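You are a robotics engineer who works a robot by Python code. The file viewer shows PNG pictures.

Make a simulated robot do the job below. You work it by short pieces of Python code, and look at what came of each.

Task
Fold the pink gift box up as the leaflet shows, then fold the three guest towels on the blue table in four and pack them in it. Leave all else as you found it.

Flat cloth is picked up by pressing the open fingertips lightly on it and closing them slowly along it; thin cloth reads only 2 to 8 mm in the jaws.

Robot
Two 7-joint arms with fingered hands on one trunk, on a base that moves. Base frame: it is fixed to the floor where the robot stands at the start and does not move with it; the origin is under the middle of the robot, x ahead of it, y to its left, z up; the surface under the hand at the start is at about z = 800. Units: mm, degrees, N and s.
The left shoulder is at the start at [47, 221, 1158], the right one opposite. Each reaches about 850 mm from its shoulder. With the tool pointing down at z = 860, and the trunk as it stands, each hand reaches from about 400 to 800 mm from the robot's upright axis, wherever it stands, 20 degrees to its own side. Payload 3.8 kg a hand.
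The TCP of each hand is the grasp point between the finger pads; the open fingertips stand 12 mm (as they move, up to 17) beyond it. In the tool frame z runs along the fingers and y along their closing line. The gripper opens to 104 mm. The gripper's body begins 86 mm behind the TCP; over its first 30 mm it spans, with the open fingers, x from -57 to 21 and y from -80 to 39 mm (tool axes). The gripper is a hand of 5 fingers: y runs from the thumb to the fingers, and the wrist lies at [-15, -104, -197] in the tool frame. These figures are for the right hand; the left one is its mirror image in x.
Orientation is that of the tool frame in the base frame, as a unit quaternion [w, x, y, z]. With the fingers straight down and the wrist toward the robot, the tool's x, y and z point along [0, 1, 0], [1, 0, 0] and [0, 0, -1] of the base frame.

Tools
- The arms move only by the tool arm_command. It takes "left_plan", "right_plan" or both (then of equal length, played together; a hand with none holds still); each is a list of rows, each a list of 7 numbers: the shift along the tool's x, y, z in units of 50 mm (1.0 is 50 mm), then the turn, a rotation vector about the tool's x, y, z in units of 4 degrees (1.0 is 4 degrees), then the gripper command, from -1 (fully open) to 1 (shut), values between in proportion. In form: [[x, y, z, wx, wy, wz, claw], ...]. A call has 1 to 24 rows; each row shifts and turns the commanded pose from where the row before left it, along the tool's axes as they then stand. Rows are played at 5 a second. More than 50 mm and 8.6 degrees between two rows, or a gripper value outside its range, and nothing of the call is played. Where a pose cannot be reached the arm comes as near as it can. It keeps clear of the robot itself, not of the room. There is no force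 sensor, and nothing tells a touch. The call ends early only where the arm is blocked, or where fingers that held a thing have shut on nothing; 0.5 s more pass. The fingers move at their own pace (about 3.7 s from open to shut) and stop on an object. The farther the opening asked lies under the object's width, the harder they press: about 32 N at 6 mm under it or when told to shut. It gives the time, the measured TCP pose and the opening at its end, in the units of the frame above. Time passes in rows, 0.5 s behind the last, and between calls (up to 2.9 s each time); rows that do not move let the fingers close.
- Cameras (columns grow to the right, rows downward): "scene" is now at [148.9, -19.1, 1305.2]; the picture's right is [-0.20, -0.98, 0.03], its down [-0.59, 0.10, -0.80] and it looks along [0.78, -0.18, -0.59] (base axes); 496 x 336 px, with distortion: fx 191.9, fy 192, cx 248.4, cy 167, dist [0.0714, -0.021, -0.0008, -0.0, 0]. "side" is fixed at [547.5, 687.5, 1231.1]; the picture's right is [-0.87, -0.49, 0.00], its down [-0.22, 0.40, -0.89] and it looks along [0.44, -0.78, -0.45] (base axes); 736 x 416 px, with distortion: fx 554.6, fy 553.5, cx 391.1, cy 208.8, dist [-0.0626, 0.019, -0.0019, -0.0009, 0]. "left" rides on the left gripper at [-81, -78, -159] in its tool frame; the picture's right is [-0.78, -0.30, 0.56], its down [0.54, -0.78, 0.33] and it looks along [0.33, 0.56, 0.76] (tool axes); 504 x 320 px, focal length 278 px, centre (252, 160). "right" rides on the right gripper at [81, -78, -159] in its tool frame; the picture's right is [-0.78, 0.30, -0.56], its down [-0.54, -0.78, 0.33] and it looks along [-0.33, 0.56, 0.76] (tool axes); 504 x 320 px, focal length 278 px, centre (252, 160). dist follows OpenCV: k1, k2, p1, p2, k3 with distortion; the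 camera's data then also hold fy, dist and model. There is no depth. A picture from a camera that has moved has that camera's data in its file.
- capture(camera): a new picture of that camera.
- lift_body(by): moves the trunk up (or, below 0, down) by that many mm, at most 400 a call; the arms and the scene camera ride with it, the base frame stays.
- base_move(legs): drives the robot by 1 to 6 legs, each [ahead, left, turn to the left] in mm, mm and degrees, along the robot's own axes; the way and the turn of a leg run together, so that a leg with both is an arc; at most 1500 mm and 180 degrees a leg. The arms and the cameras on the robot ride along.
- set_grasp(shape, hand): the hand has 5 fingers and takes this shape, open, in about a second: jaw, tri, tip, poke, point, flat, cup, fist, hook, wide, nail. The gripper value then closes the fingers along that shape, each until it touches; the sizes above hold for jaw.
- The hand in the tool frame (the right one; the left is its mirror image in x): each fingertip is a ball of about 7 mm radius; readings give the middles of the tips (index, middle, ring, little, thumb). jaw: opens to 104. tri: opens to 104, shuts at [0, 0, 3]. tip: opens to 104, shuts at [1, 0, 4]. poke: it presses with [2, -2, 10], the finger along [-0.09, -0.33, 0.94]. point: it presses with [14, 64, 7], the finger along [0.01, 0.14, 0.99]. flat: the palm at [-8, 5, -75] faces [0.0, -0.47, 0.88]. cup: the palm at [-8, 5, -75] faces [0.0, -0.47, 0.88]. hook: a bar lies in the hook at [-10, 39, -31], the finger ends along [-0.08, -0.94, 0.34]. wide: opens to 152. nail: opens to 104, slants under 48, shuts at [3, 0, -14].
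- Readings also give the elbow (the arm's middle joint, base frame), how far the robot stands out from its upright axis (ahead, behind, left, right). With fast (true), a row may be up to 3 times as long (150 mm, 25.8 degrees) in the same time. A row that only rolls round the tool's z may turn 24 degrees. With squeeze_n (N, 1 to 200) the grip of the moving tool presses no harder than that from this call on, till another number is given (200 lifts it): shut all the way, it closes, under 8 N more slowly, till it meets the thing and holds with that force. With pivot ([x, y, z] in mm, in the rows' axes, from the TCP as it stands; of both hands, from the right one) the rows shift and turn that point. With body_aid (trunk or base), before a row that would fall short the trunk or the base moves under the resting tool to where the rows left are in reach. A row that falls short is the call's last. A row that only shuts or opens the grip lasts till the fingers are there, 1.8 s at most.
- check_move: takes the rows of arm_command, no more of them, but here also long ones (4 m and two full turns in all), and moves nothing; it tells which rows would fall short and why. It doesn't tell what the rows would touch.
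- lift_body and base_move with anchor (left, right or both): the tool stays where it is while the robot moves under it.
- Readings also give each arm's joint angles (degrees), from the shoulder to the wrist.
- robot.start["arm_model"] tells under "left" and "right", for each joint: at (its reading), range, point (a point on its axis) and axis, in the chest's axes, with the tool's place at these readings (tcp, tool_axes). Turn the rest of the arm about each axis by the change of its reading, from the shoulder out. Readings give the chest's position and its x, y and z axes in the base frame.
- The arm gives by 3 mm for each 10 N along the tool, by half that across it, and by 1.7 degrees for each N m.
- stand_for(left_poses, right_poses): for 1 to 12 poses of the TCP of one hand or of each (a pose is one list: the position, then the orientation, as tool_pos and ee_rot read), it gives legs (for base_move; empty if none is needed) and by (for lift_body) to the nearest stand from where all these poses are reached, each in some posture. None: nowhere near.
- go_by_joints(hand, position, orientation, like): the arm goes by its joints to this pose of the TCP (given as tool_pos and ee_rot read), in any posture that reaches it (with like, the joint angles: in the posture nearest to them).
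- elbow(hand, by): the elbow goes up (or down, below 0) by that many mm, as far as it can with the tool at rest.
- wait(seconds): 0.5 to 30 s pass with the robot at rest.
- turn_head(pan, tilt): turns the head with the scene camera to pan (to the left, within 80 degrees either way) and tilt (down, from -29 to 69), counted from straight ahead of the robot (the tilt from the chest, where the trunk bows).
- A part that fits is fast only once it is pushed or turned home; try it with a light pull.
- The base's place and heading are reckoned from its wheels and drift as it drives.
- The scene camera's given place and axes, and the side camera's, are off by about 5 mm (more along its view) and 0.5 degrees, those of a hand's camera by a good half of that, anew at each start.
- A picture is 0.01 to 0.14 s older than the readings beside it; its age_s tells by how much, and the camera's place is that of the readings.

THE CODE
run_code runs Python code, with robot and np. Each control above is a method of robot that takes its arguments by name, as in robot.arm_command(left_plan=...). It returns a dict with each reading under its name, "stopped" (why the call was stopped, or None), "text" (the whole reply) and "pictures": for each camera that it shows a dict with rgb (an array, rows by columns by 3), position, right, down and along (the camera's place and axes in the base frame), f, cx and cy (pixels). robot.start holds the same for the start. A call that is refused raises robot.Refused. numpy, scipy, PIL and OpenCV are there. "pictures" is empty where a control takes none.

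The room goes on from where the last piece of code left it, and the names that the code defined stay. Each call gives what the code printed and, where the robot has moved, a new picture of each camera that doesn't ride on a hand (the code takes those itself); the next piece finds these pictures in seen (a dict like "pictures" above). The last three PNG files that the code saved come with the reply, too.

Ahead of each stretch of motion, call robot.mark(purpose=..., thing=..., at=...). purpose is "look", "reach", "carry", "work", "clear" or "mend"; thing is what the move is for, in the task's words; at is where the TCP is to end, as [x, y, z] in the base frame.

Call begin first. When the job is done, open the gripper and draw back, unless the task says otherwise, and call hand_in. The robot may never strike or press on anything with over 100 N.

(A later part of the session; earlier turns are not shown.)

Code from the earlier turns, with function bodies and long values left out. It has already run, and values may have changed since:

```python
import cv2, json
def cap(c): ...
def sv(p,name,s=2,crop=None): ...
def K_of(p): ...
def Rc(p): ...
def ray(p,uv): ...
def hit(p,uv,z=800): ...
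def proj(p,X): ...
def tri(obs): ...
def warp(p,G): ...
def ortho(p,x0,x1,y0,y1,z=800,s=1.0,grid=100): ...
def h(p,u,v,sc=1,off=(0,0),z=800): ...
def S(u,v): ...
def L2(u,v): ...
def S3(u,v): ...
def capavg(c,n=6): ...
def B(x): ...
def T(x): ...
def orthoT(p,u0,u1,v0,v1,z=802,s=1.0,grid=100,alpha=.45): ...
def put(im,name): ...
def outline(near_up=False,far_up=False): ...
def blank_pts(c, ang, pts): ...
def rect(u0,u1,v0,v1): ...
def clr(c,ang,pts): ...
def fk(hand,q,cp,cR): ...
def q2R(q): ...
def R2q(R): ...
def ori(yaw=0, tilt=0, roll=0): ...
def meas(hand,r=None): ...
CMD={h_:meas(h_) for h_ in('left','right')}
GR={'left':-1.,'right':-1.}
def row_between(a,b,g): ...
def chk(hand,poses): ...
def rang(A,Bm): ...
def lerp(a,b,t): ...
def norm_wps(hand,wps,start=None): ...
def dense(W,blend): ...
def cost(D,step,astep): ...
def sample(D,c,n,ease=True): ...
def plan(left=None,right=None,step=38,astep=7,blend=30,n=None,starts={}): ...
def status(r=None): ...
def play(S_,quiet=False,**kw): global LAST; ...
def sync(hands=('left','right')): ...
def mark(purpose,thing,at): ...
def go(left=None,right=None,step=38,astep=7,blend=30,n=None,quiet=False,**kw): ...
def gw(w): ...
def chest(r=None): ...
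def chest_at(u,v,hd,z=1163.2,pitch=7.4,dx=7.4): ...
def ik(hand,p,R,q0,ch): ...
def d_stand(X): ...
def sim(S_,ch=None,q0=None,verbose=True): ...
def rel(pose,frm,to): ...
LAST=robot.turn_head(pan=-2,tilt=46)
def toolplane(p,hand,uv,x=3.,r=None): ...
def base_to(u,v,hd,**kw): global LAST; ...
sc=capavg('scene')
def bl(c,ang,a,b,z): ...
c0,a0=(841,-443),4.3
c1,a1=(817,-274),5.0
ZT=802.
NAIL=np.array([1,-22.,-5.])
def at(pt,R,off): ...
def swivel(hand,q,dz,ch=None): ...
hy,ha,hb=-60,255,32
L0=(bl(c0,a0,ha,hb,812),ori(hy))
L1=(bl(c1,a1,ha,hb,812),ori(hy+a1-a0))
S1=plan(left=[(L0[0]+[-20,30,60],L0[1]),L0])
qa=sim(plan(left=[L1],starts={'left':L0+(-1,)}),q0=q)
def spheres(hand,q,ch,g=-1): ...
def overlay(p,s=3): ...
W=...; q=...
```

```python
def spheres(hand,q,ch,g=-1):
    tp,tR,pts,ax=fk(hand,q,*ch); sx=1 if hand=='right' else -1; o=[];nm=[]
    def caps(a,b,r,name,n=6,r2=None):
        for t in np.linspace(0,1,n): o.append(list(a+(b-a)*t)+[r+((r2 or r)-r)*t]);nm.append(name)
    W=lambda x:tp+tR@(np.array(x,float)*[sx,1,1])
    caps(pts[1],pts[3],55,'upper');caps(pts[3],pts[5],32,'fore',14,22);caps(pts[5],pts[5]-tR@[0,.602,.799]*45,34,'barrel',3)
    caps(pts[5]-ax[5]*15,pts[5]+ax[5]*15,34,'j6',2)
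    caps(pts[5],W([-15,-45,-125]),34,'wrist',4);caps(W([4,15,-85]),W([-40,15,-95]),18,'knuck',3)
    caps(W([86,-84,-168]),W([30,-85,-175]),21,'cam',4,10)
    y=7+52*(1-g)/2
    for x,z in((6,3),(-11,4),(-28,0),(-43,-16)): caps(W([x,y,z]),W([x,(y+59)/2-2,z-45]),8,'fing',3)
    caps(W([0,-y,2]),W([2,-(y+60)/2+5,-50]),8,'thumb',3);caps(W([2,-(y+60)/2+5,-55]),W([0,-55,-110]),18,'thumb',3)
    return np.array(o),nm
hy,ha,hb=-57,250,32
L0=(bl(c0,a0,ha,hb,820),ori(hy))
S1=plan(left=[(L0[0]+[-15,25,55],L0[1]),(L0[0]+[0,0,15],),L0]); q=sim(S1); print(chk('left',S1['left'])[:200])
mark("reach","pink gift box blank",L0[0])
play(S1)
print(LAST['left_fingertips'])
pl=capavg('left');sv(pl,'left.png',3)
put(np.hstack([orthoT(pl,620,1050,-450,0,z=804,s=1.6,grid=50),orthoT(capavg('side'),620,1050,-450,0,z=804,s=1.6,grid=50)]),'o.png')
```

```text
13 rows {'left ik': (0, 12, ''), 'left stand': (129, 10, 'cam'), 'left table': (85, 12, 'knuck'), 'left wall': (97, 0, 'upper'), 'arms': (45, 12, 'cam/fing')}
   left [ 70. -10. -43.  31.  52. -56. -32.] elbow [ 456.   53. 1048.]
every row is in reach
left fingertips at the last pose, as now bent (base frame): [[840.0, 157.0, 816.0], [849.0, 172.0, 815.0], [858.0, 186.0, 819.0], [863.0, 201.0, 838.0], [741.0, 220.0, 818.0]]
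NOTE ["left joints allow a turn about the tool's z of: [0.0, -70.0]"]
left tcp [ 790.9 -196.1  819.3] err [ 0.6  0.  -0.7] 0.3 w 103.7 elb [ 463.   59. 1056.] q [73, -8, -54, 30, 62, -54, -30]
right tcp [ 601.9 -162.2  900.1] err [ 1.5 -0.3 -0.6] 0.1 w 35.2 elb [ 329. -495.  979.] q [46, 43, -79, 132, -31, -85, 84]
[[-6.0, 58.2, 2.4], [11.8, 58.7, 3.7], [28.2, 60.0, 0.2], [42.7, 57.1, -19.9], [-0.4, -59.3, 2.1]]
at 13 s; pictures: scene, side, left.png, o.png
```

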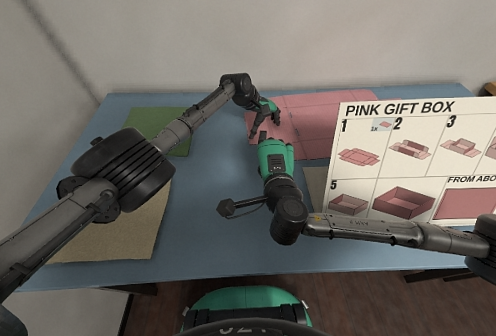

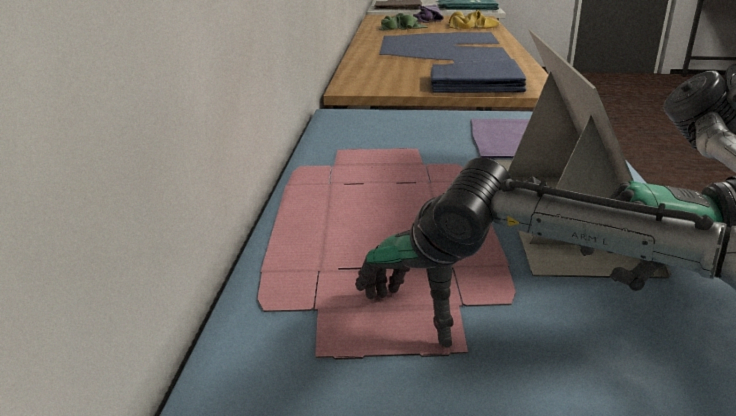

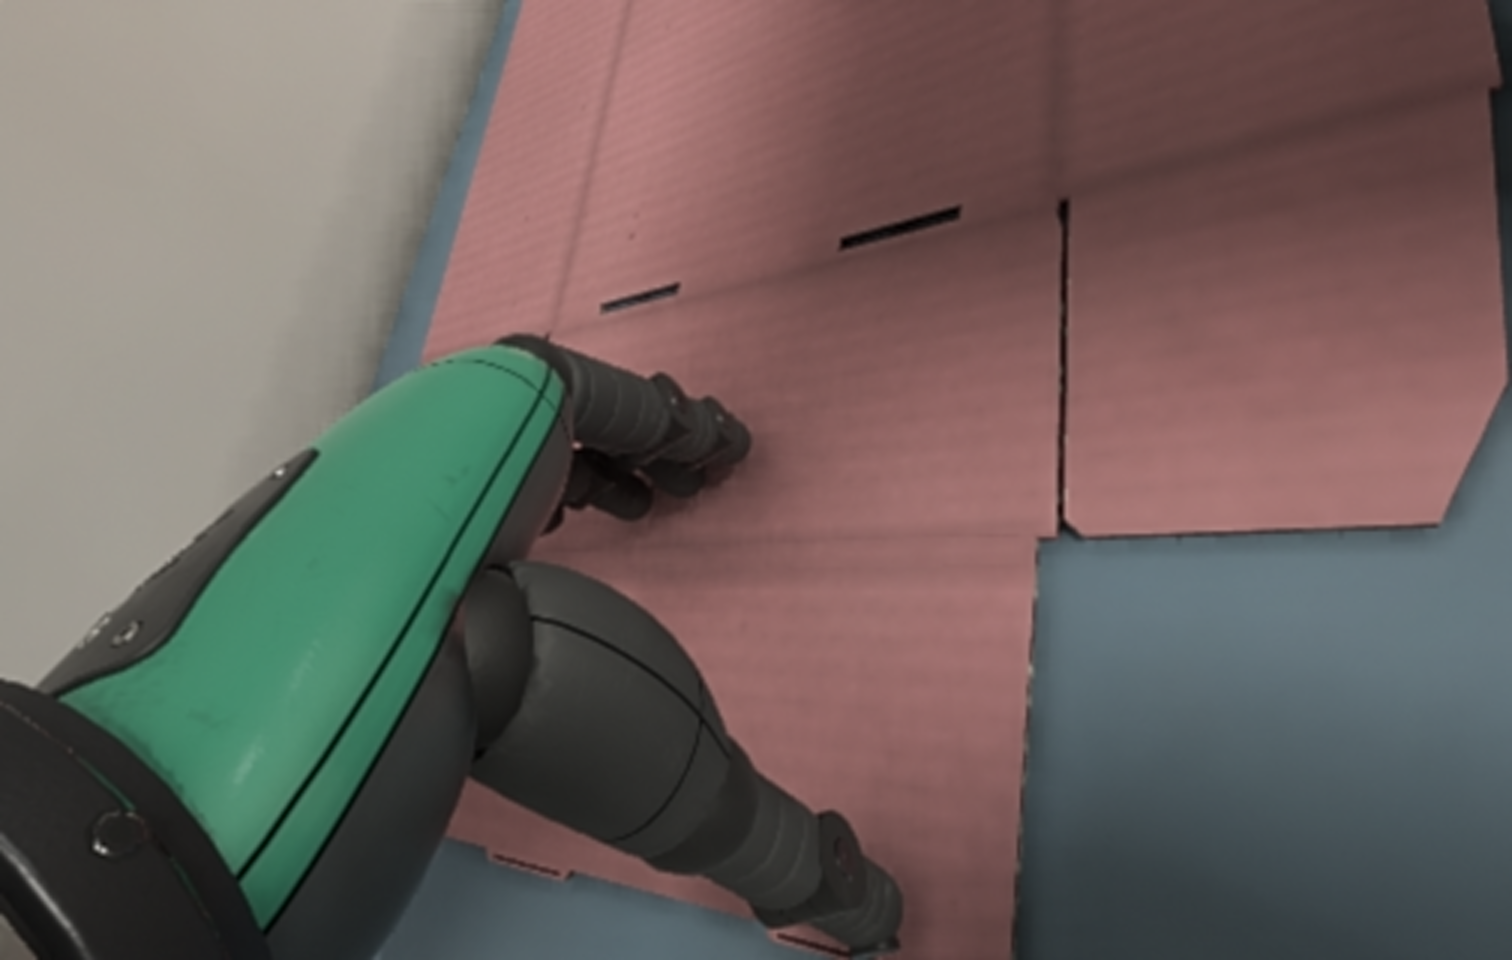

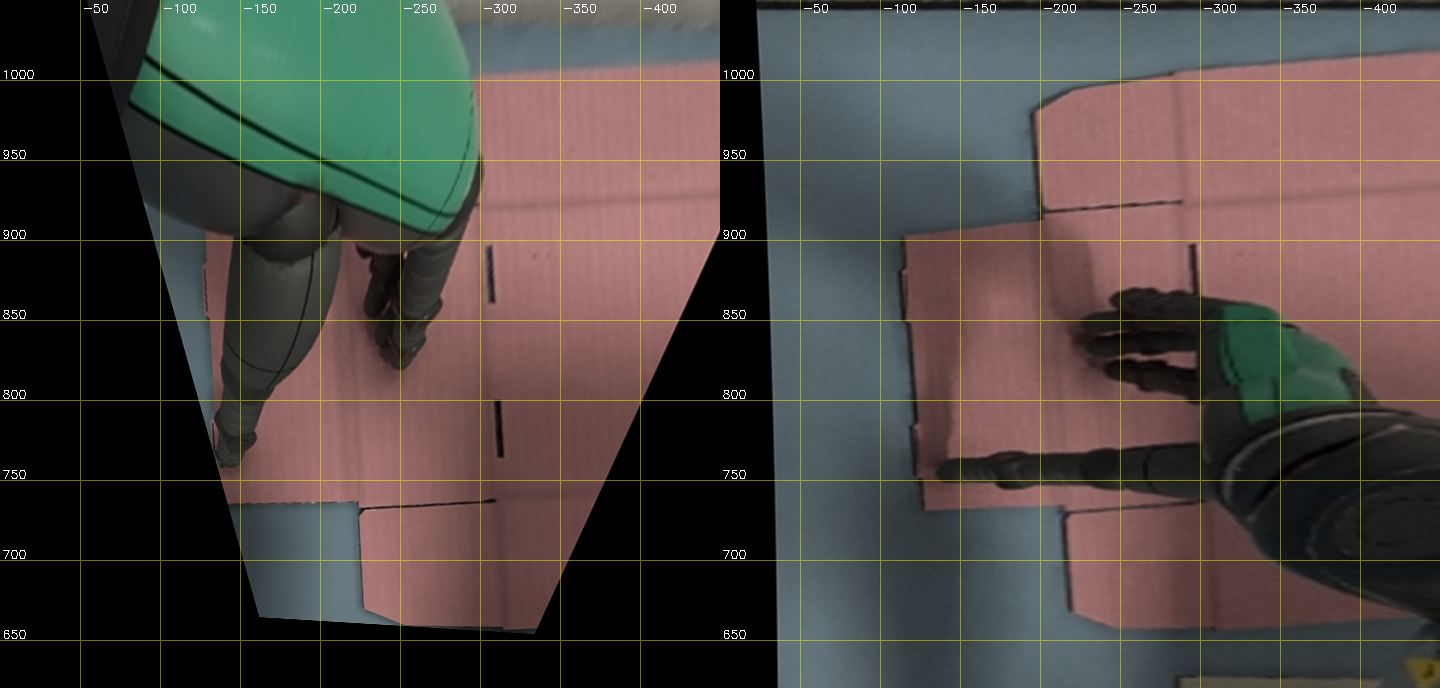

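```python
def tips(hand,r=None):
    r=r or LAST; p,R=meas(hand,r); return (p+np.array(r[hand+'_fingertips'])@R.T).round(1)
p=L0[0]+[0,-8,0]
mark("reach","pink gift box blank",[p[0],p[1],810])
go(left=[([p[0],p[1],816],),([p[0],p[1],812],)],n=3,blend=0); print(LAST['left_fingertips'])
e=meas('left')[0][2]-CMD['left'][0][2]
if e<1.0:
    go(left=[([p[0],p[1],808.5],)],n=1); print(LAST['left_fingertips'])
print(tips('left'))
sv(capavg('left'),'left.png',2)
```

```text
NOTE ["left joints allow a turn about the tool's z of: [0.0, -70.0]"]
left tcp [ 792.9 -204.6  816.8] err [ 2.6 -0.5  4.8] 0.9 w 102.3 elb [ 462.   50. 1063.] q [75, -9, -58, 26, 68, -51, -31]
right tcp [ 600.9 -161.6  900.7] err [0.5 0.2 0. ] 0.2 w 35.2 elb [ 329. -495.  978.] q [46, 43, -79, 132, -31, -85, 84]
[[-6.0, 58.2, 2.4], [11.4, 58.1, 3.2], [28.2, 60.0, 0.2], [42.7, 57.1, -19.9], [-0.4, -59.3, 2.1]]
[[ 819.7 -256.7  815.3]
 [ 834.3 -247.1  814.5]
 [ 849.3 -239.4  817.6]
 [ 859.7 -228.8  837.7]
 [ 760.1 -155.3  813.8]]
at 14 s; pictures: scene, side, left.png
```

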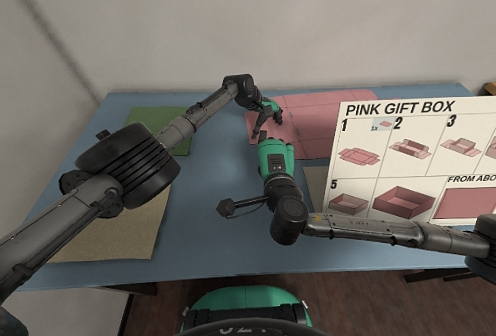

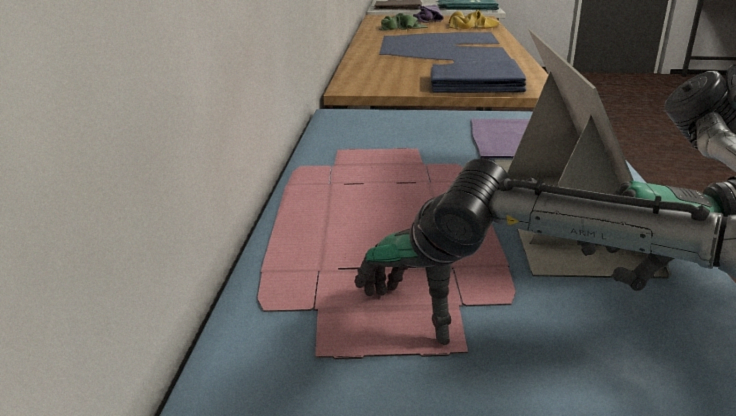

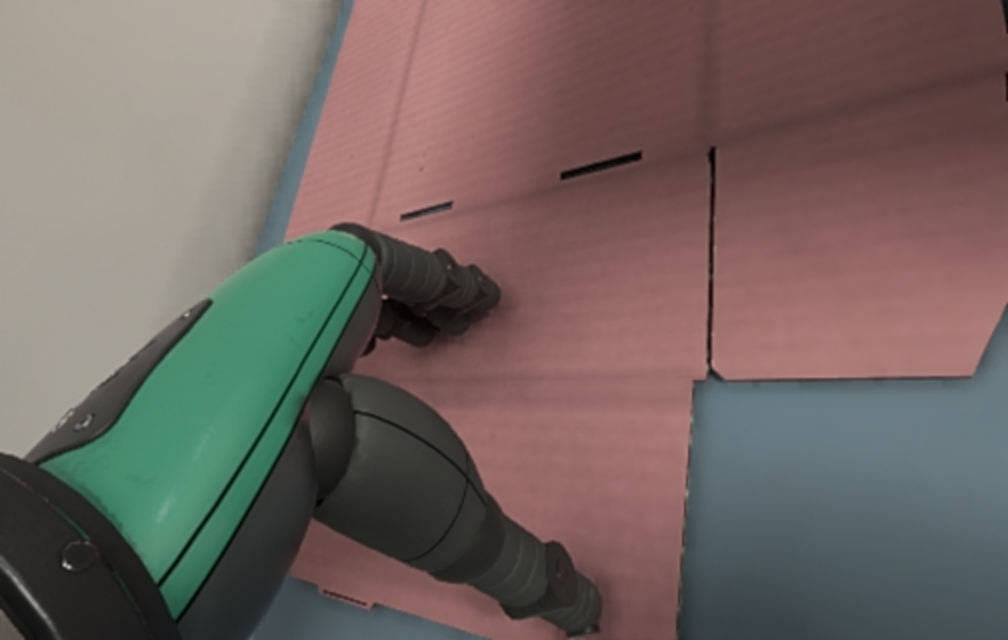

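```python
p0=CMD['left'][0].copy()
p1=p0+[-22,170,1.0]
mark("carry","pink gift box blank",p1)
go(left=[(p0+[-1,10,1],),(p1,)],step=22)
print(tips('left'))
sc=capavg('scene');sd=capavg('side');pr=capavg('right');pl=capavg('left')
put(np.hstack([orthoT(pl,560,1060,-400,150,z=806,s=1.4,grid=50),orthoT(pr,560,1060,-400,150,z=806,s=1.4,grid=50)]),'o.png')
put(np.hstack([orthoT(sc,560,1060,-400,150,z=806,s=1.4,grid=50),orthoT(sd,560,1060,-400,150,z=806,s=1.4,grid=50)]),'o2.png')
```

```text
NOTE ["left joints allow a turn about the tool's z of: [40.0, -130.0]"]
left tcp [769.9 -36.4 817.3] err [ 1.5 -2.3  4.3] 1.0 w 103.5 elb [ 439.  226. 1022.] q [65, 25, -59, 66, 74, -57, -28]
right tcp [ 601.1 -162.6  900.5] err [ 0.7 -0.8 -0.2] 0.2 w 35.2 elb [ 329. -495.  978.] q [46, 43, -79, 132, -31, -85, 84]
[[796.5 -88.9 815.3]
 [810.5 -79.4 813.7]
 [826.2 -71.4 818.2]
 [836.5 -60.9 838.3]
 [736.8  14.3 813.5]]
at 16 s; pictures: scene, side, o.png, o2.png
```

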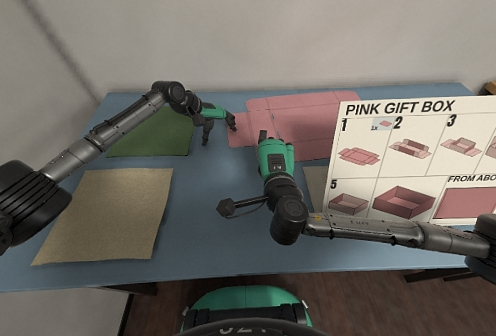

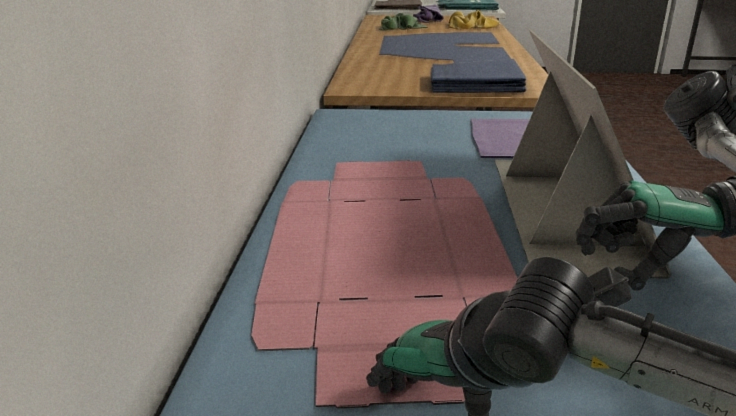

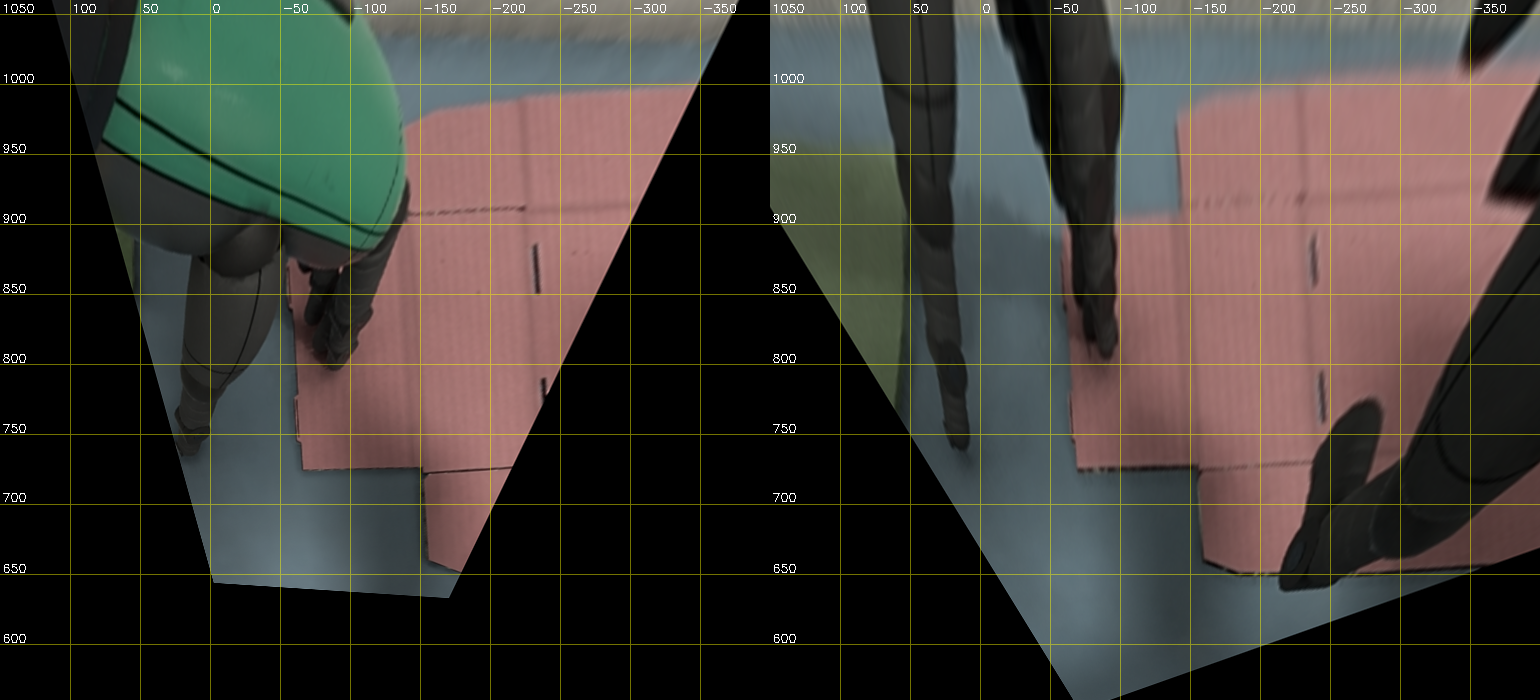

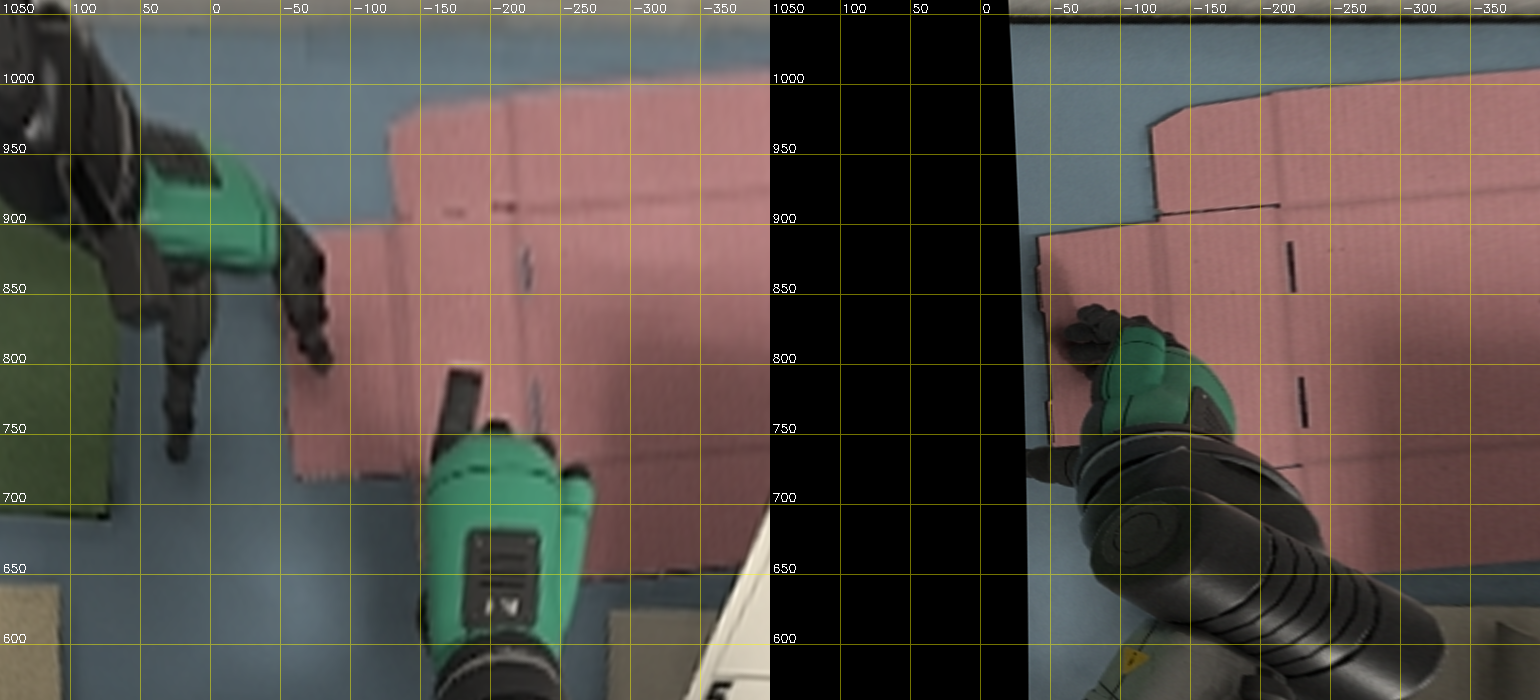

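```python
cB,aB=np.array([832.,-381.]),4.0
hy,ha,hb=-66,222,22
tgt=bl(cB,aB,ha,hb,815)
mark("mend","pink gift box blank",tgt)
go(left=[(CMD['left'][0]+[0,0,14],),(CMD['left'][0]+[3,-40,20],ori(-60))],quiet=True)
LAST=robot.set_grasp(shape='wide',hand='left'); print(LAST['left_fingertips'],LAST['left_width']); status()
tz=np.array(LAST['left_fingertips'])[:,2]; print(tz)
S1=plan(left=[(tgt+[0,0,10],ori(hy)),(np.r_[tgt[:2],814+tz.max()+5],)]); q=sim(S1); print(chk('left',S1['left'])[:300])
sv(capavg('left'),'left.png',2)
```

```text
NOTE ["left joints allow a turn about the tool's z of: [30.0, -130.0]"]
[[-6.0, 82.2, -14.3], [10.6, 81.8, -11.5], [28.1, 79.4, -12.6], [44.4, 73.2, -34.0], [-1.0, -83.9, -14.0]] 150.7
left tcp [772.3 -74.1 832.4] err [ 0.9  0.  -0.6] 0.2 w 150.7 elb [ 453.  196. 1031.] q [68, 20, -60, 62, 73, -59, -28]
right tcp [ 601.9 -162.5  900.2] err [ 1.5 -0.7 -0.5] 0.2 w 35.2 elb [ 329. -495.  978.] q [46, 43, -79, 132, -31, -85, 84]
[-14.3 -11.5 -12.6 -34.  -14. ]
3 rows {'left ik': (0, 2, ''), 'left stand': (184, 2, 'cam'), 'left table': (73, 2, 'knuck'), 'left wall': (186, 2, 'fing'), 'arms': (57, 2, 'cam/fing')}
   left [ 76.  -5. -59.  25.  78. -55. -48.] elbow [ 469.   70. 1064.]
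every row is in reach
left fingertips at the last pose, as now bent (base frame): [[840.0, 169.0, 821.0], [851.0, 182.0, 819.0], [859.0, 197.0, 820.0], [866.0, 214.0, 841.0], [714.0, 275.0, 821.0]]
at 18 s; pictures: scene, side, left.png
```

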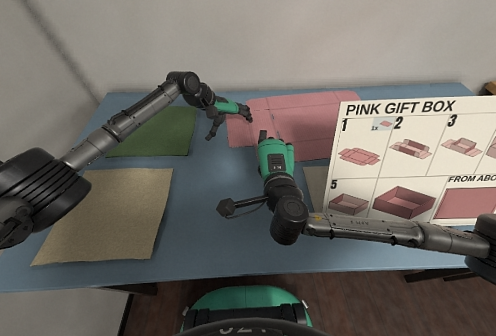

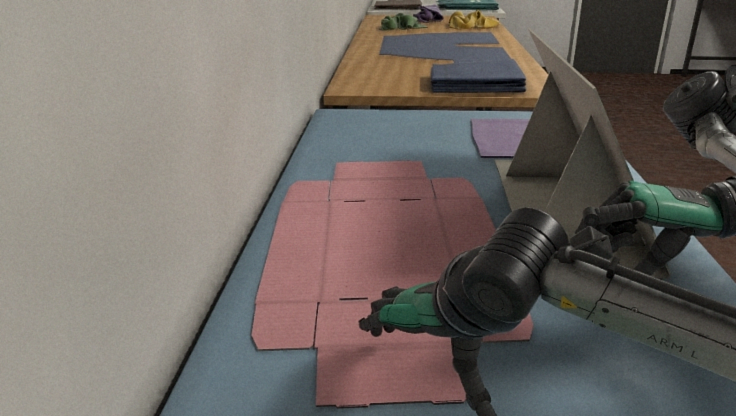

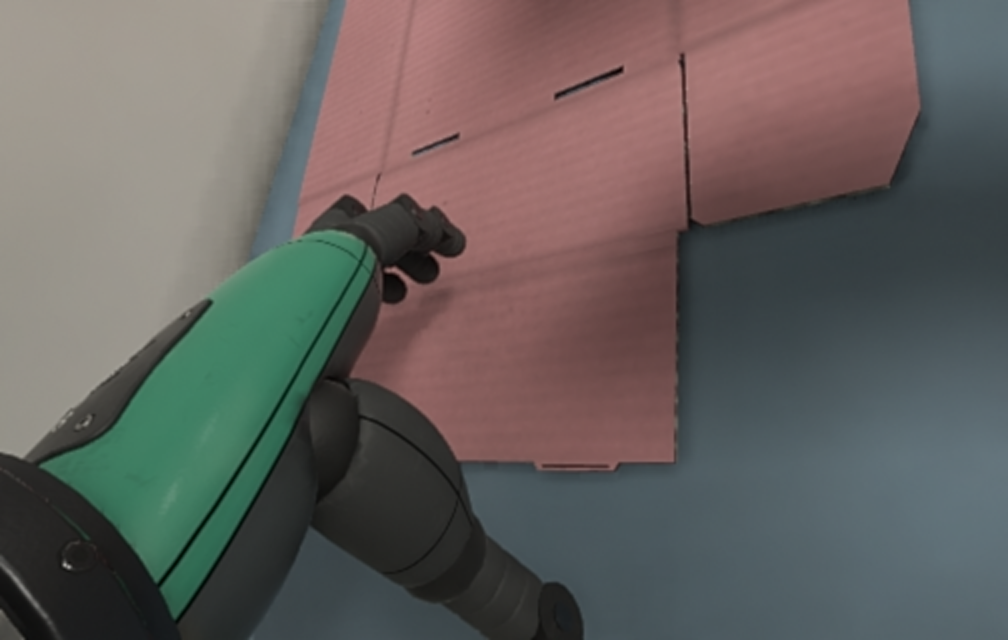

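```python
Rw=ori(hy,0.8)
pz=np.r_[tgt[:2],800.6]
mark("reach","pink gift box blank",pz)
go(left=[(tgt+[0,4,4],Rw),(np.r_[tgt[:2],806],),(pz,)],step=18,blend=10)
print(tips('left'),LAST['left_fingertips'])
plA=capavg('left'); sdA=capavg('side'); sv(plA,'left.png',2)
```

```text
NOTE ["left joints allow a turn about the tool's z of: [0.0, 0.0]"]
left tcp [ 795.8 -160.7  800. ] err [ 1.2  0.4 -0.6] 0.3 w 151.5 elb [ 467.   66. 1063.] q [75, -6, -57, 22, 78, -54, -50]
right tcp [ 601.9 -162.3  900.2] err [ 1.5 -0.4 -0.5] 0.2 w 35.2 elb [ 329. -495.  978.] q [46, 43, -79, 132, -31, -85, 84]
[[ 824.  -238.8  815. ]
 [ 839.8 -231.6  814.2]
 [ 856.3 -225.5  818.8]
 [ 869.9 -211.9  838.9]
 [ 761.5  -84.6  814.8]] [[-6.3, 82.9, -14.1], [11.1, 82.8, -13.3], [28.6, 84.1, -17.9], [46.6, 77.5, -38.1], [-0.1, -83.3, -15.7]]
at 20 s; pictures: scene, side, left.png
```

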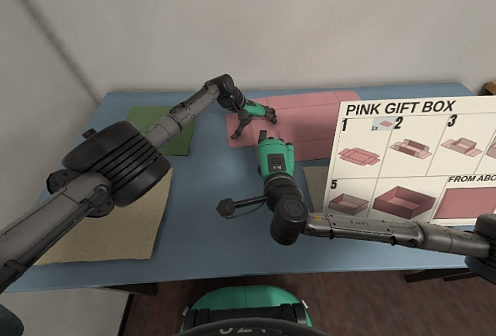

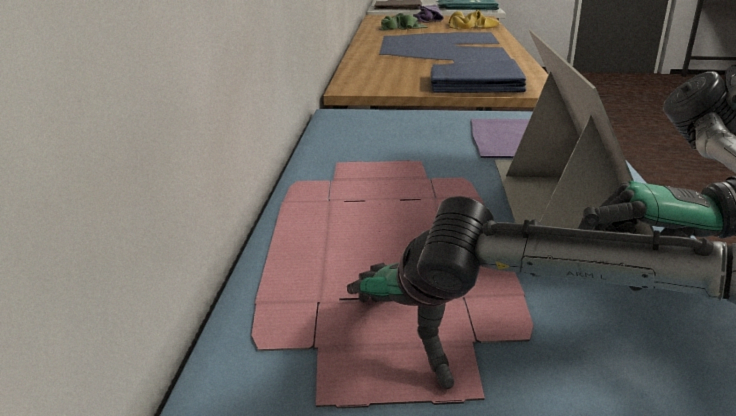

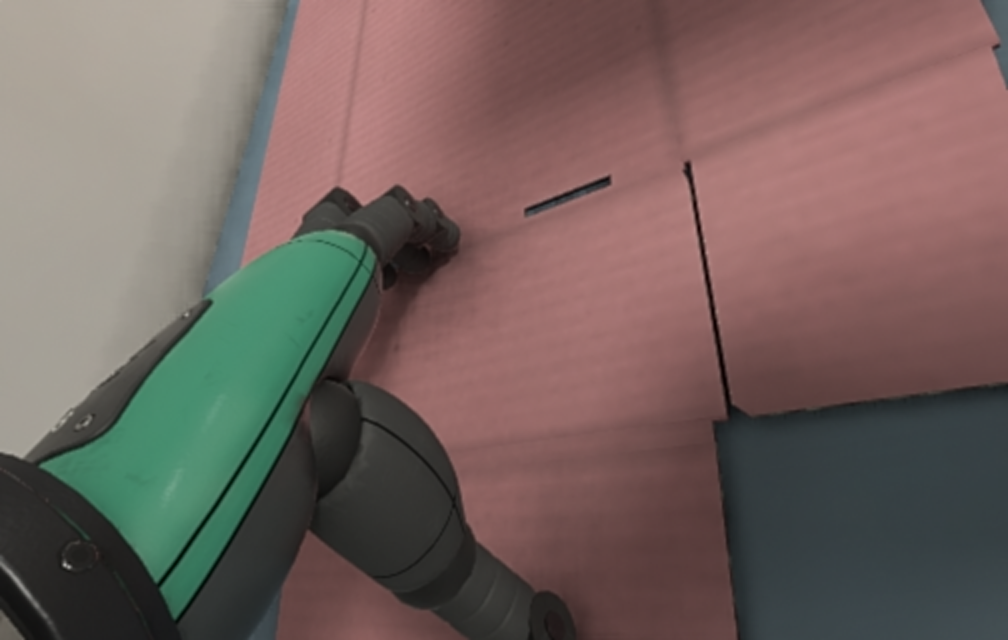

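```python
p0=CMD['left'][0]+[0,0,-4]
go(left=[(p0,)],n=1); print(tips('left'))
e=meas('left')[0][2]-CMD['left'][0][2]
if e<0.6:
    p0=p0+[0,0,-2.5]; go(left=[(p0,)],n=1); print(tips('left'))
plA=capavg('left',3)
mark("carry","pink gift box blank",p0+[-12,100,0])
go(left=[(p0+[-5,45,0],)],n=3); print(tips('left'))
plB=capavg('left',3)
put(np.hstack([orthoT(plA,600,950,-350,0,z=806,s=2,grid=50),orthoT(plB,600,950,-350,0,z=806,s=2,grid=50)]),'o.png')
```

```text
NOTE ["left joints allow a turn about the tool's z of: [0.0, 0.0]"]
left tcp [ 796.6 -161.4  798.7] err [ 2.  -0.3  2.1] 0.4 w 151.5 elb [ 467.   59. 1067.] q [76, -8, -56, 19, 78, -54, -52]
right tcp [ 601.3 -162.4  900.3] err [ 0.9 -0.6 -0.4] 0.0 w 35.2 elb [ 329. -495.  978.] q [46, 43, -79, 132, -31, -85, 84]
[[ 824.9 -239.3  814.1]
 [ 840.9 -233.   814. ]
 [ 857.2 -225.9  818. ]
 [ 870.7 -212.2  838.1]
 [ 762.1  -85.3  813.1]]
NOTE ["left joints allow a turn about the tool's z of: [10.0, -110.0]"]
left tcp [ 791.1 -117.1  798. ] err [ 1.5 -1.   1.4] 0.4 w 151.3 elb [ 466.  129. 1043.] q [72, 6, -63, 40, 82, -55, -45]
right tcp [ 601.9 -162.5  900.1] err [ 1.5 -0.7 -0.6] 0.0 w 35.2 elb [ 329. -495.  978.] q [46, 43, -79, 132, -31, -85, 84]
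[[ 819.2 -195.1  813.7]
 [ 836.4 -189.5  813.9]
 [ 851.4 -181.8  817.7]
 [ 864.9 -168.1  837.8]
 [ 757.1  -41.2  811. ]]
at 22 s; pictures: scene, side, o.png
```

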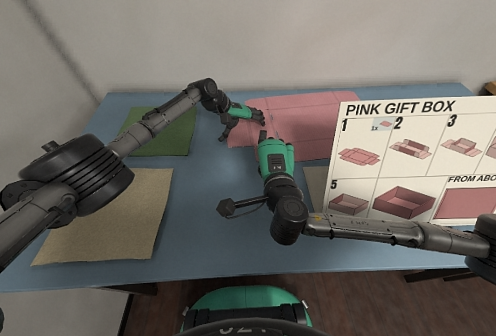

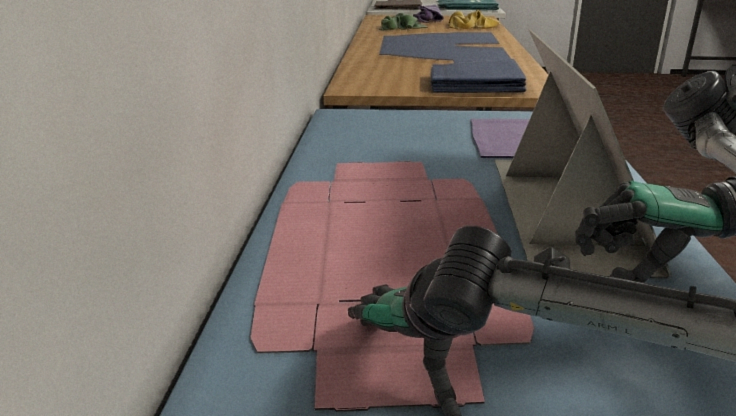

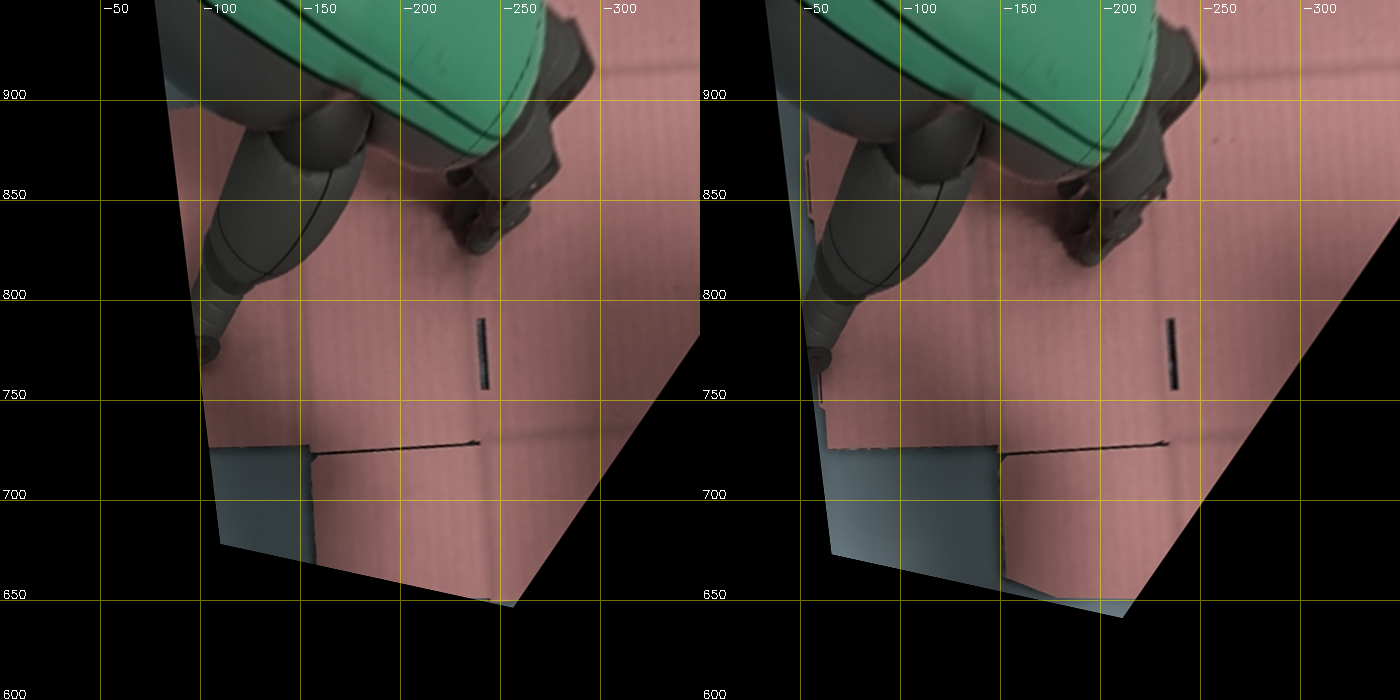

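```python
mark("mend","pink gift box blank",CMD['left'][0]+[0,0,25])
go(left=[(CMD['left'][0]+[0,8,25],ori(-70,0))],n=2,quiet=True)
LAST=robot.set_grasp(shape='flat',hand='left'); print(LAST['left_fingertips'],LAST['left_width']); status(); print(tips('left'))
sv(capavg('left'),'left.png',2)
```

```text
NOTE ["left joints allow a turn about the tool's z of: [10.0, -120.0]"]
[[-12.0, 96.5, -23.9], [10.8, 103.9, -18.0], [31.8, 95.2, -20.5], [52.9, 72.8, -33.2], [-53.2, 50.3, -45.9]] 95.9
left tcp [ 791.6 -107.6  820.9] err [ 2.   0.5 -0.7] 0.1 w 95.9 elb [ 471.  131. 1054.] q [74, 7, -62, 39, 84, -60, -49]
right tcp [ 602.  -162.2  900.3] err [ 1.6 -0.4 -0.4] 0.2 w 35.2 elb [ 329. -495.  978.] q [46, 43, -79, 132, -31, -85, 84]
[[ 813.3 -202.3  844.9]
 [ 837.3 -201.5  839. ]
 [ 854.  -186.1  841.5]
 [ 866.2 -157.8  854.3]
 [ 758.7 -173.   866.7]]
at 23 s; pictures: scene, side, left.png
```

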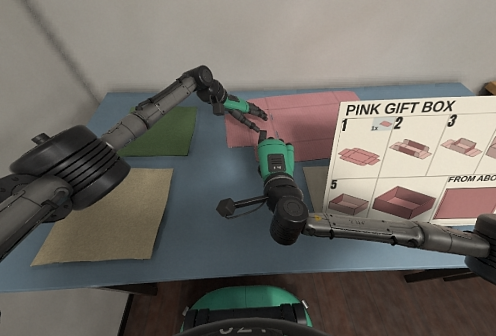

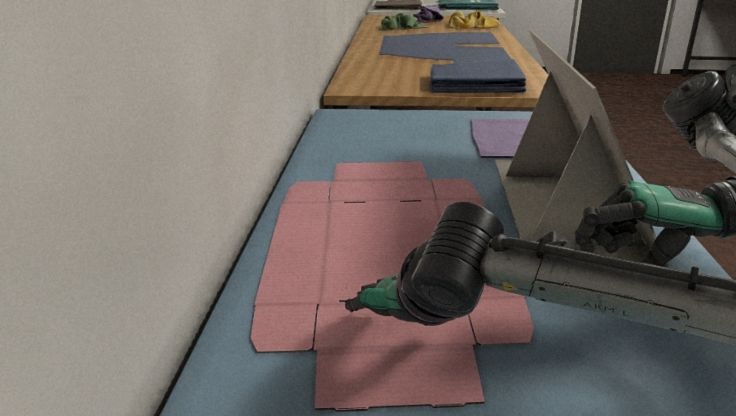

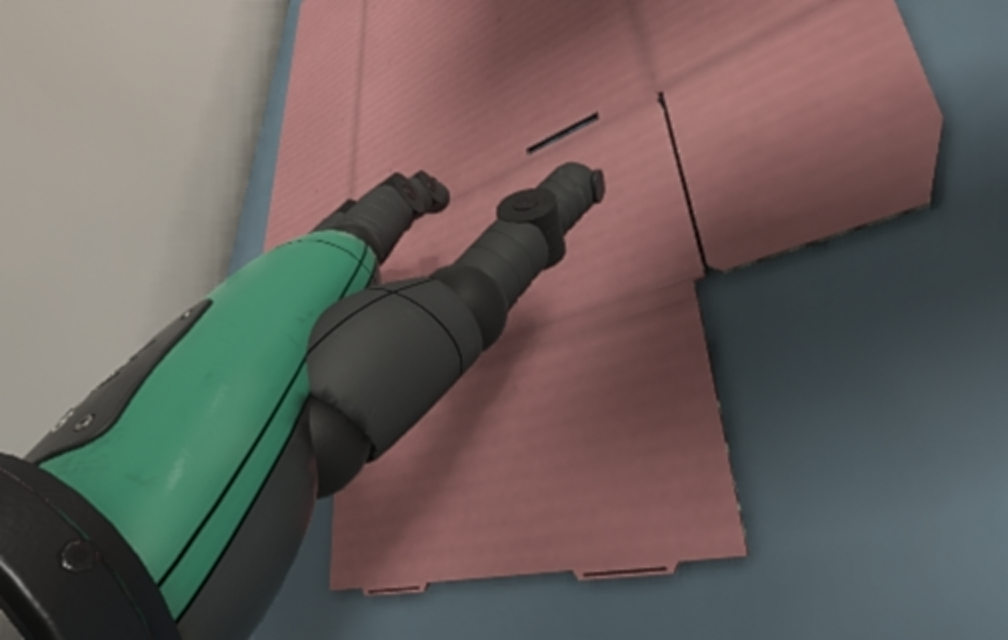

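```python
FT=np.array(LAST['left_fingertips'])
for rl in(-5,-4,4,5): print(rl,(FT@ori(-70,12,rl).T)[:,2].round(1))
rl=min((-4.5,4.5),key=lambda r_:abs(np.diff((FT@ori(-70,12,r_).T)[[0,2],2])[0]))
Rf=ori(-70,12,rl)
H0=at([836,-200,808.5],Rf,FT[1])
S1=plan(left=[(H0[0]+[0,0,10],Rf),H0],step=12,blend=5);sim(S1);print(chk('left',S1['left'])[:200])
mark("reach","pink gift box blank",H0[0])
play(S1); print(tips('left'),LAST['left_fingertips'])
plA=capavg('left',3)
mark("carry","pink gift box blank",H0[0]+[-12,98,0])
go(left=[(H0[0]+[-5,40,0],)],n=3); print(tips('left'))
plB=capavg('left',3)
put(np.hstack([orthoT(plA,600,950,-350,0,z=806,s=2,grid=50),orthoT(plB,600,950,-350,0,z=806,s=2,grid=50)]),'o.png')
```

```text
-5 [44.3 38.1 36.9 42.8 59.8]
-4 [44.2 38.4 37.5 43.8 58.9]
4 [42.5 39.9 42.  51.2 51.5]
5 [42.2 40.  42.5 52.  50.5]
6 rows {'left ik': (0, 5, ''), 'left stand': (235, 0, 'cam'), 'left table': (34, 5, 'knuck'), 'left wall': (192, 5, 'fing'), 'arms': (97, 1, 'cam/fing')}
   left [ 64.   9. -56.  41.  89. -48. -65.] elbow [ 450.  146. 1010.]
every row is in reach
left fingertips at the last pose, as now bent (base frame): [[812.0, 198.0, 811.0], [835.0, 210.0, 808.0], [842.0, 231.0, 811.0], [838.0, 262.0, 820.0], [748.0, 201.0, 819.0]]
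NOTE ["left joints allow a turn about the tool's z of: [10.0, -20.0]"]
left tcp [ 797.1 -110.3  769.5] err [1.8 0.3 0.9] 0.4 w 95.9 elb [ 449.  144. 1010.] q [64, 9, -55, 40, 89, -48, -66]
right tcp [ 601.8 -162.   900.4] err [ 1.4 -0.2 -0.3] 0.0 w 35.2 elb [ 329. -495.  978.] q [46, 43, -79, 132, -31, -85, 84]
[[ 813.3 -200.3  814.1]
 [ 839.  -201.4  813.4]
 [ 855.2 -185.1  815.6]
 [ 867.8 -152.9  821.9]
 [ 771.4 -168.1  824.7]] [[-12.4, 97.7, -25.3], [11.2, 106.9, -20.7], [32.1, 97.5, -23.3], [55.5, 73.2, -33.3], [-39.7, 56.8, -47.4]]
NOTE ["left joints allow a turn about the tool's z of: [10.0, -20.0]"]
left tcp [791.2 -71.5 769.7] err [ 0.9 -0.9  1.1] 0.4 w 0.0 elb [ 440.  178. 1001.] q [61, 16, -53, 48, 89, -50, -66]
right tcp [ 601.8 -162.3  900.4] err [ 1.3 -0.5 -0.3] 0.2 w 35.2 elb [ 329. -495.  978.] q [46, 43, -79, 132, -31, -85, 84]
[[ 807.1 -161.5  814.3]
 [ 831.9 -163.   813.5]
 [ 849.  -146.4  815.7]
 [ 861.3 -115.7  821.7]
 [ 765.3 -129.2  824.9]]
at 26 s; pictures: scene, side, o.png
```

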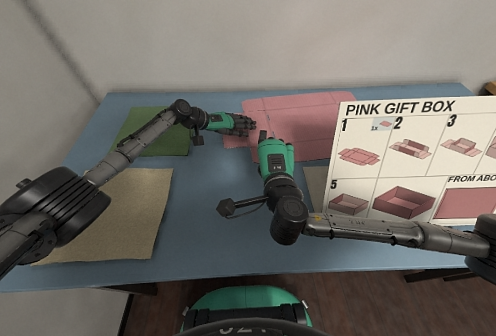

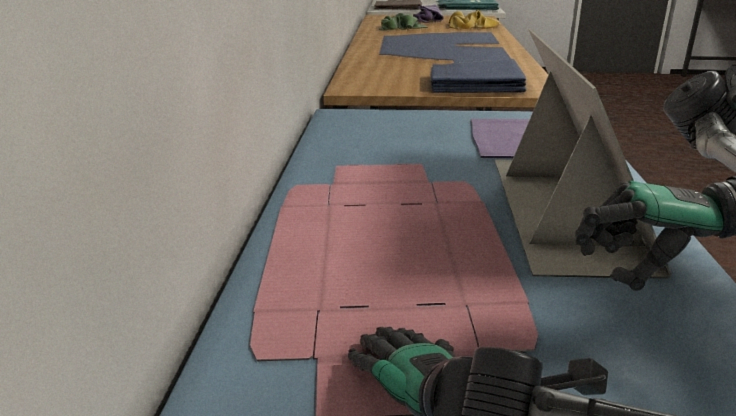

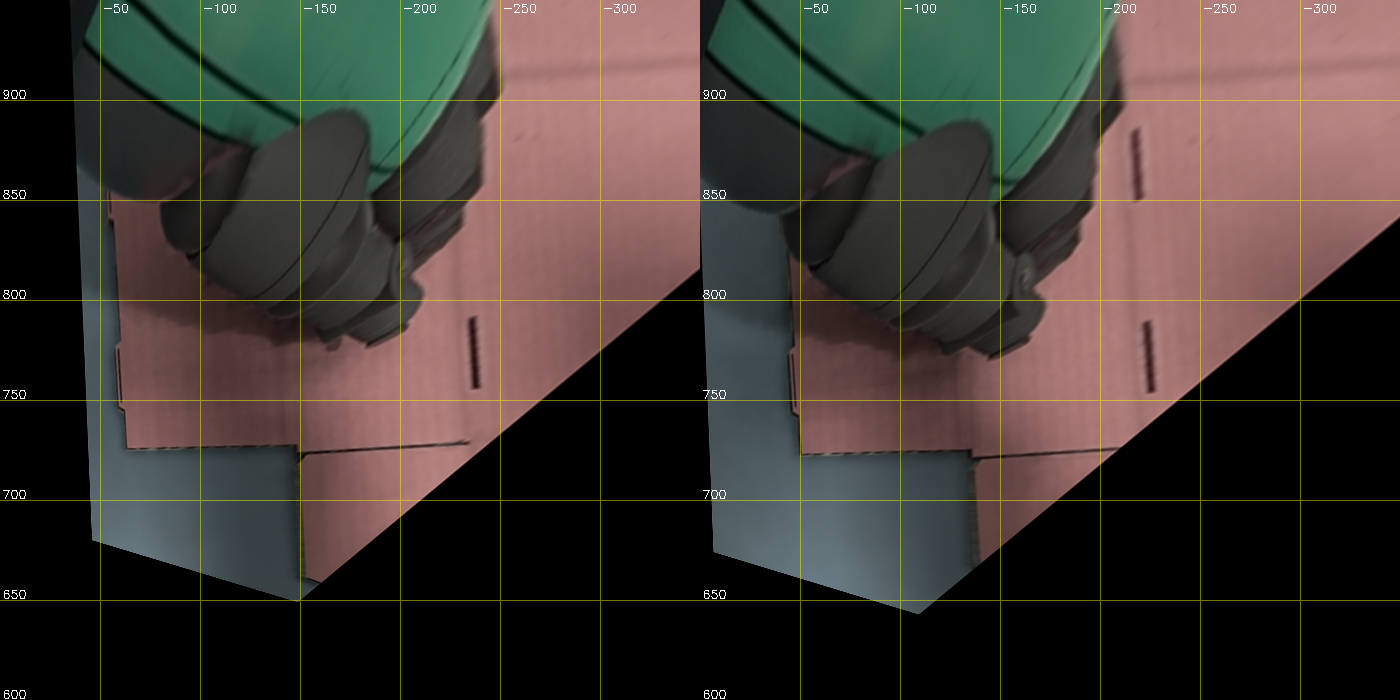

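```python
pl=capavg('left',4); pr=capavg('right',4)
put(np.hstack([orthoT(pl,580,950,-400,0,z=806.5,s=1.9,grid=50),orthoT(pr,580,950,-400,0,z=806.5,s=1.9,grid=50)]),'o.png')
cB,aB=np.array([830.,-364.]),4.3
ZT=803.5
for dz in (0,-40):
  for yw0,yw1,t1 in((-25,-30,8),(-30,-40,8),(-30,-50,8),(-30,-50,-10),(-35,-60,0)):
    W=[]
    for th in np.arange(0,135,10):
        k=min(1,th/110); W.append(at(bl(cB,aB,141,92+80*np.cos(np.radians(th)),ZT+80*np.sin(np.radians(th))),ori(yw0+(yw1-yw0)*k,8+(t1-8)*k),NAIL))
    print('--',dz,yw0,yw1,t1)
    q={'right':swivel('right',LAST['right_joint angles'],dz)}
    q=sim(plan(right=W,step=15),q0=q)
```

```text
-- 0 -25 -30 8
23 rows {'right ik': (0, 22, ''), 'right stand': (-23, 22, 'fore'), 'right table': (74, 9, 'knuck'), 'right wall': (214, 22, 'fing'), 'arms': (99, 22, 'fing/thumb')}
   right [ 64.  20. -59.  78.  12. -85.  73.] elbow [ 426. -397. 1013.]
-- 0 -30 -40 8
23 rows {'right ik': (0, 22, ''), 'right stand': (-15, 20, 'fore'), 'right table': (74, 9, 'knuck'), 'right wall': (219, 22, 'fing'), 'arms': (98, 22, 'fing/thumb')}
   right [ 64.  16. -57.  73.   8. -91.  79.] elbow [ 431. -376. 1012.]
-- 0 -30 -50 8
23 rows {'right ik': (0, 22, ''), 'right stand': (-10, 21, 'fore'), 'right table': (75, 9, 'knuck'), 'right wall': (225, 22, 'fing'), 'arms': (98, 22, 'fing/thumb')}
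   right [ 65.  12. -57.  68.   5. -97.  86.] elbow [ 438. -355. 1015.]
-- 0 -30 -50 -10
22 rows {'right ik': (0, 21, ''), 'right stand': (-27, 20, 'fore'), 'right table': (73, 9, 'knuck'), 'right wall': (208, 21, 'cam'), 'arms': (97, 21, 'fing/thumb')}
   right [ 68.  11. -49.  59.  20. -95.  78.] elbow [ 446. -353. 1030.]
-- 0 -35 -60 0
23 rows {'right ik': (0, 22, ''), 'right stand': (-11, 20, 'fore'), 'right table': (76, 9, 'knuck'), 'right wall': (210, 22, 'cam'), 'arms': (95, 9, 'cam/cam')}
   right [  66.    8.  -51.   59.    8. -101.   89.] elbow [ 445. -335. 1023.]
-- -40 -25 -30 8
23 rows {'right ik': (0, 22, ''), 'right stand': (-19, 22, 'fore'), 'right table': (74, 9, 'knuck'), 'right wall': (214, 22, 'fing'), 'arms': (99, 22, 'fing/thumb')}
   right [ 56.  15. -46.  78.   1. -86.  65.] elbow [ 412. -372.  982.]
-- -40 -30 -40 8
23 rows {'right ik': (0, 22, ''), 'right stand': (-11, 22, 'fore'), 'right table': (72, 9, 'upper'), 'right wall': (219, 22, 'fing'), 'arms': (98, 22, 'fing/thumb')}
   right [ 57.  10. -45.  73.  -4. -92.  71.] elbow [ 418. -351.  983.]
-- -40 -30 -50 8
23 rows {'right ik': (0, 22, ''), 'right stand': (-1, 22, 'fore'), 'right table': (72, 9, 'upper'), 'right wall': (225, 22, 'fing'), 'arms': (98, 22, 'fing/thumb')}
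   right [ 58.   6. -44.  68.  -8. -97.  78.] elbow [ 425. -331.  990.]
-- -40 -30 -50 -10
22 rows {'right ik': (0, 21, ''), 'right stand': (-22, 19, 'fore'), 'right table': (72, 9, 'upper'), 'right wall': (208, 21, 'cam'), 'arms': (97, 21, 'fing/thumb')}
   right [ 62.   5. -35.  59.   6. -97.  71.] elbow [ 438. -328. 1010.]
-- -40 -35 -60 0
23 rows {'right ik': (0, 22, ''), 'right stand': (0, 21, 'fore'), 'right table': (66, 9, 'upper'), 'right wall': (210, 22, 'cam'), 'arms': (95, 9, 'cam/cam')}
   right [  61.    2.  -37.   59.   -6. -101.   81.] elbow [ 435. -311. 1003.]
at 26 s; pictures: o.png
```

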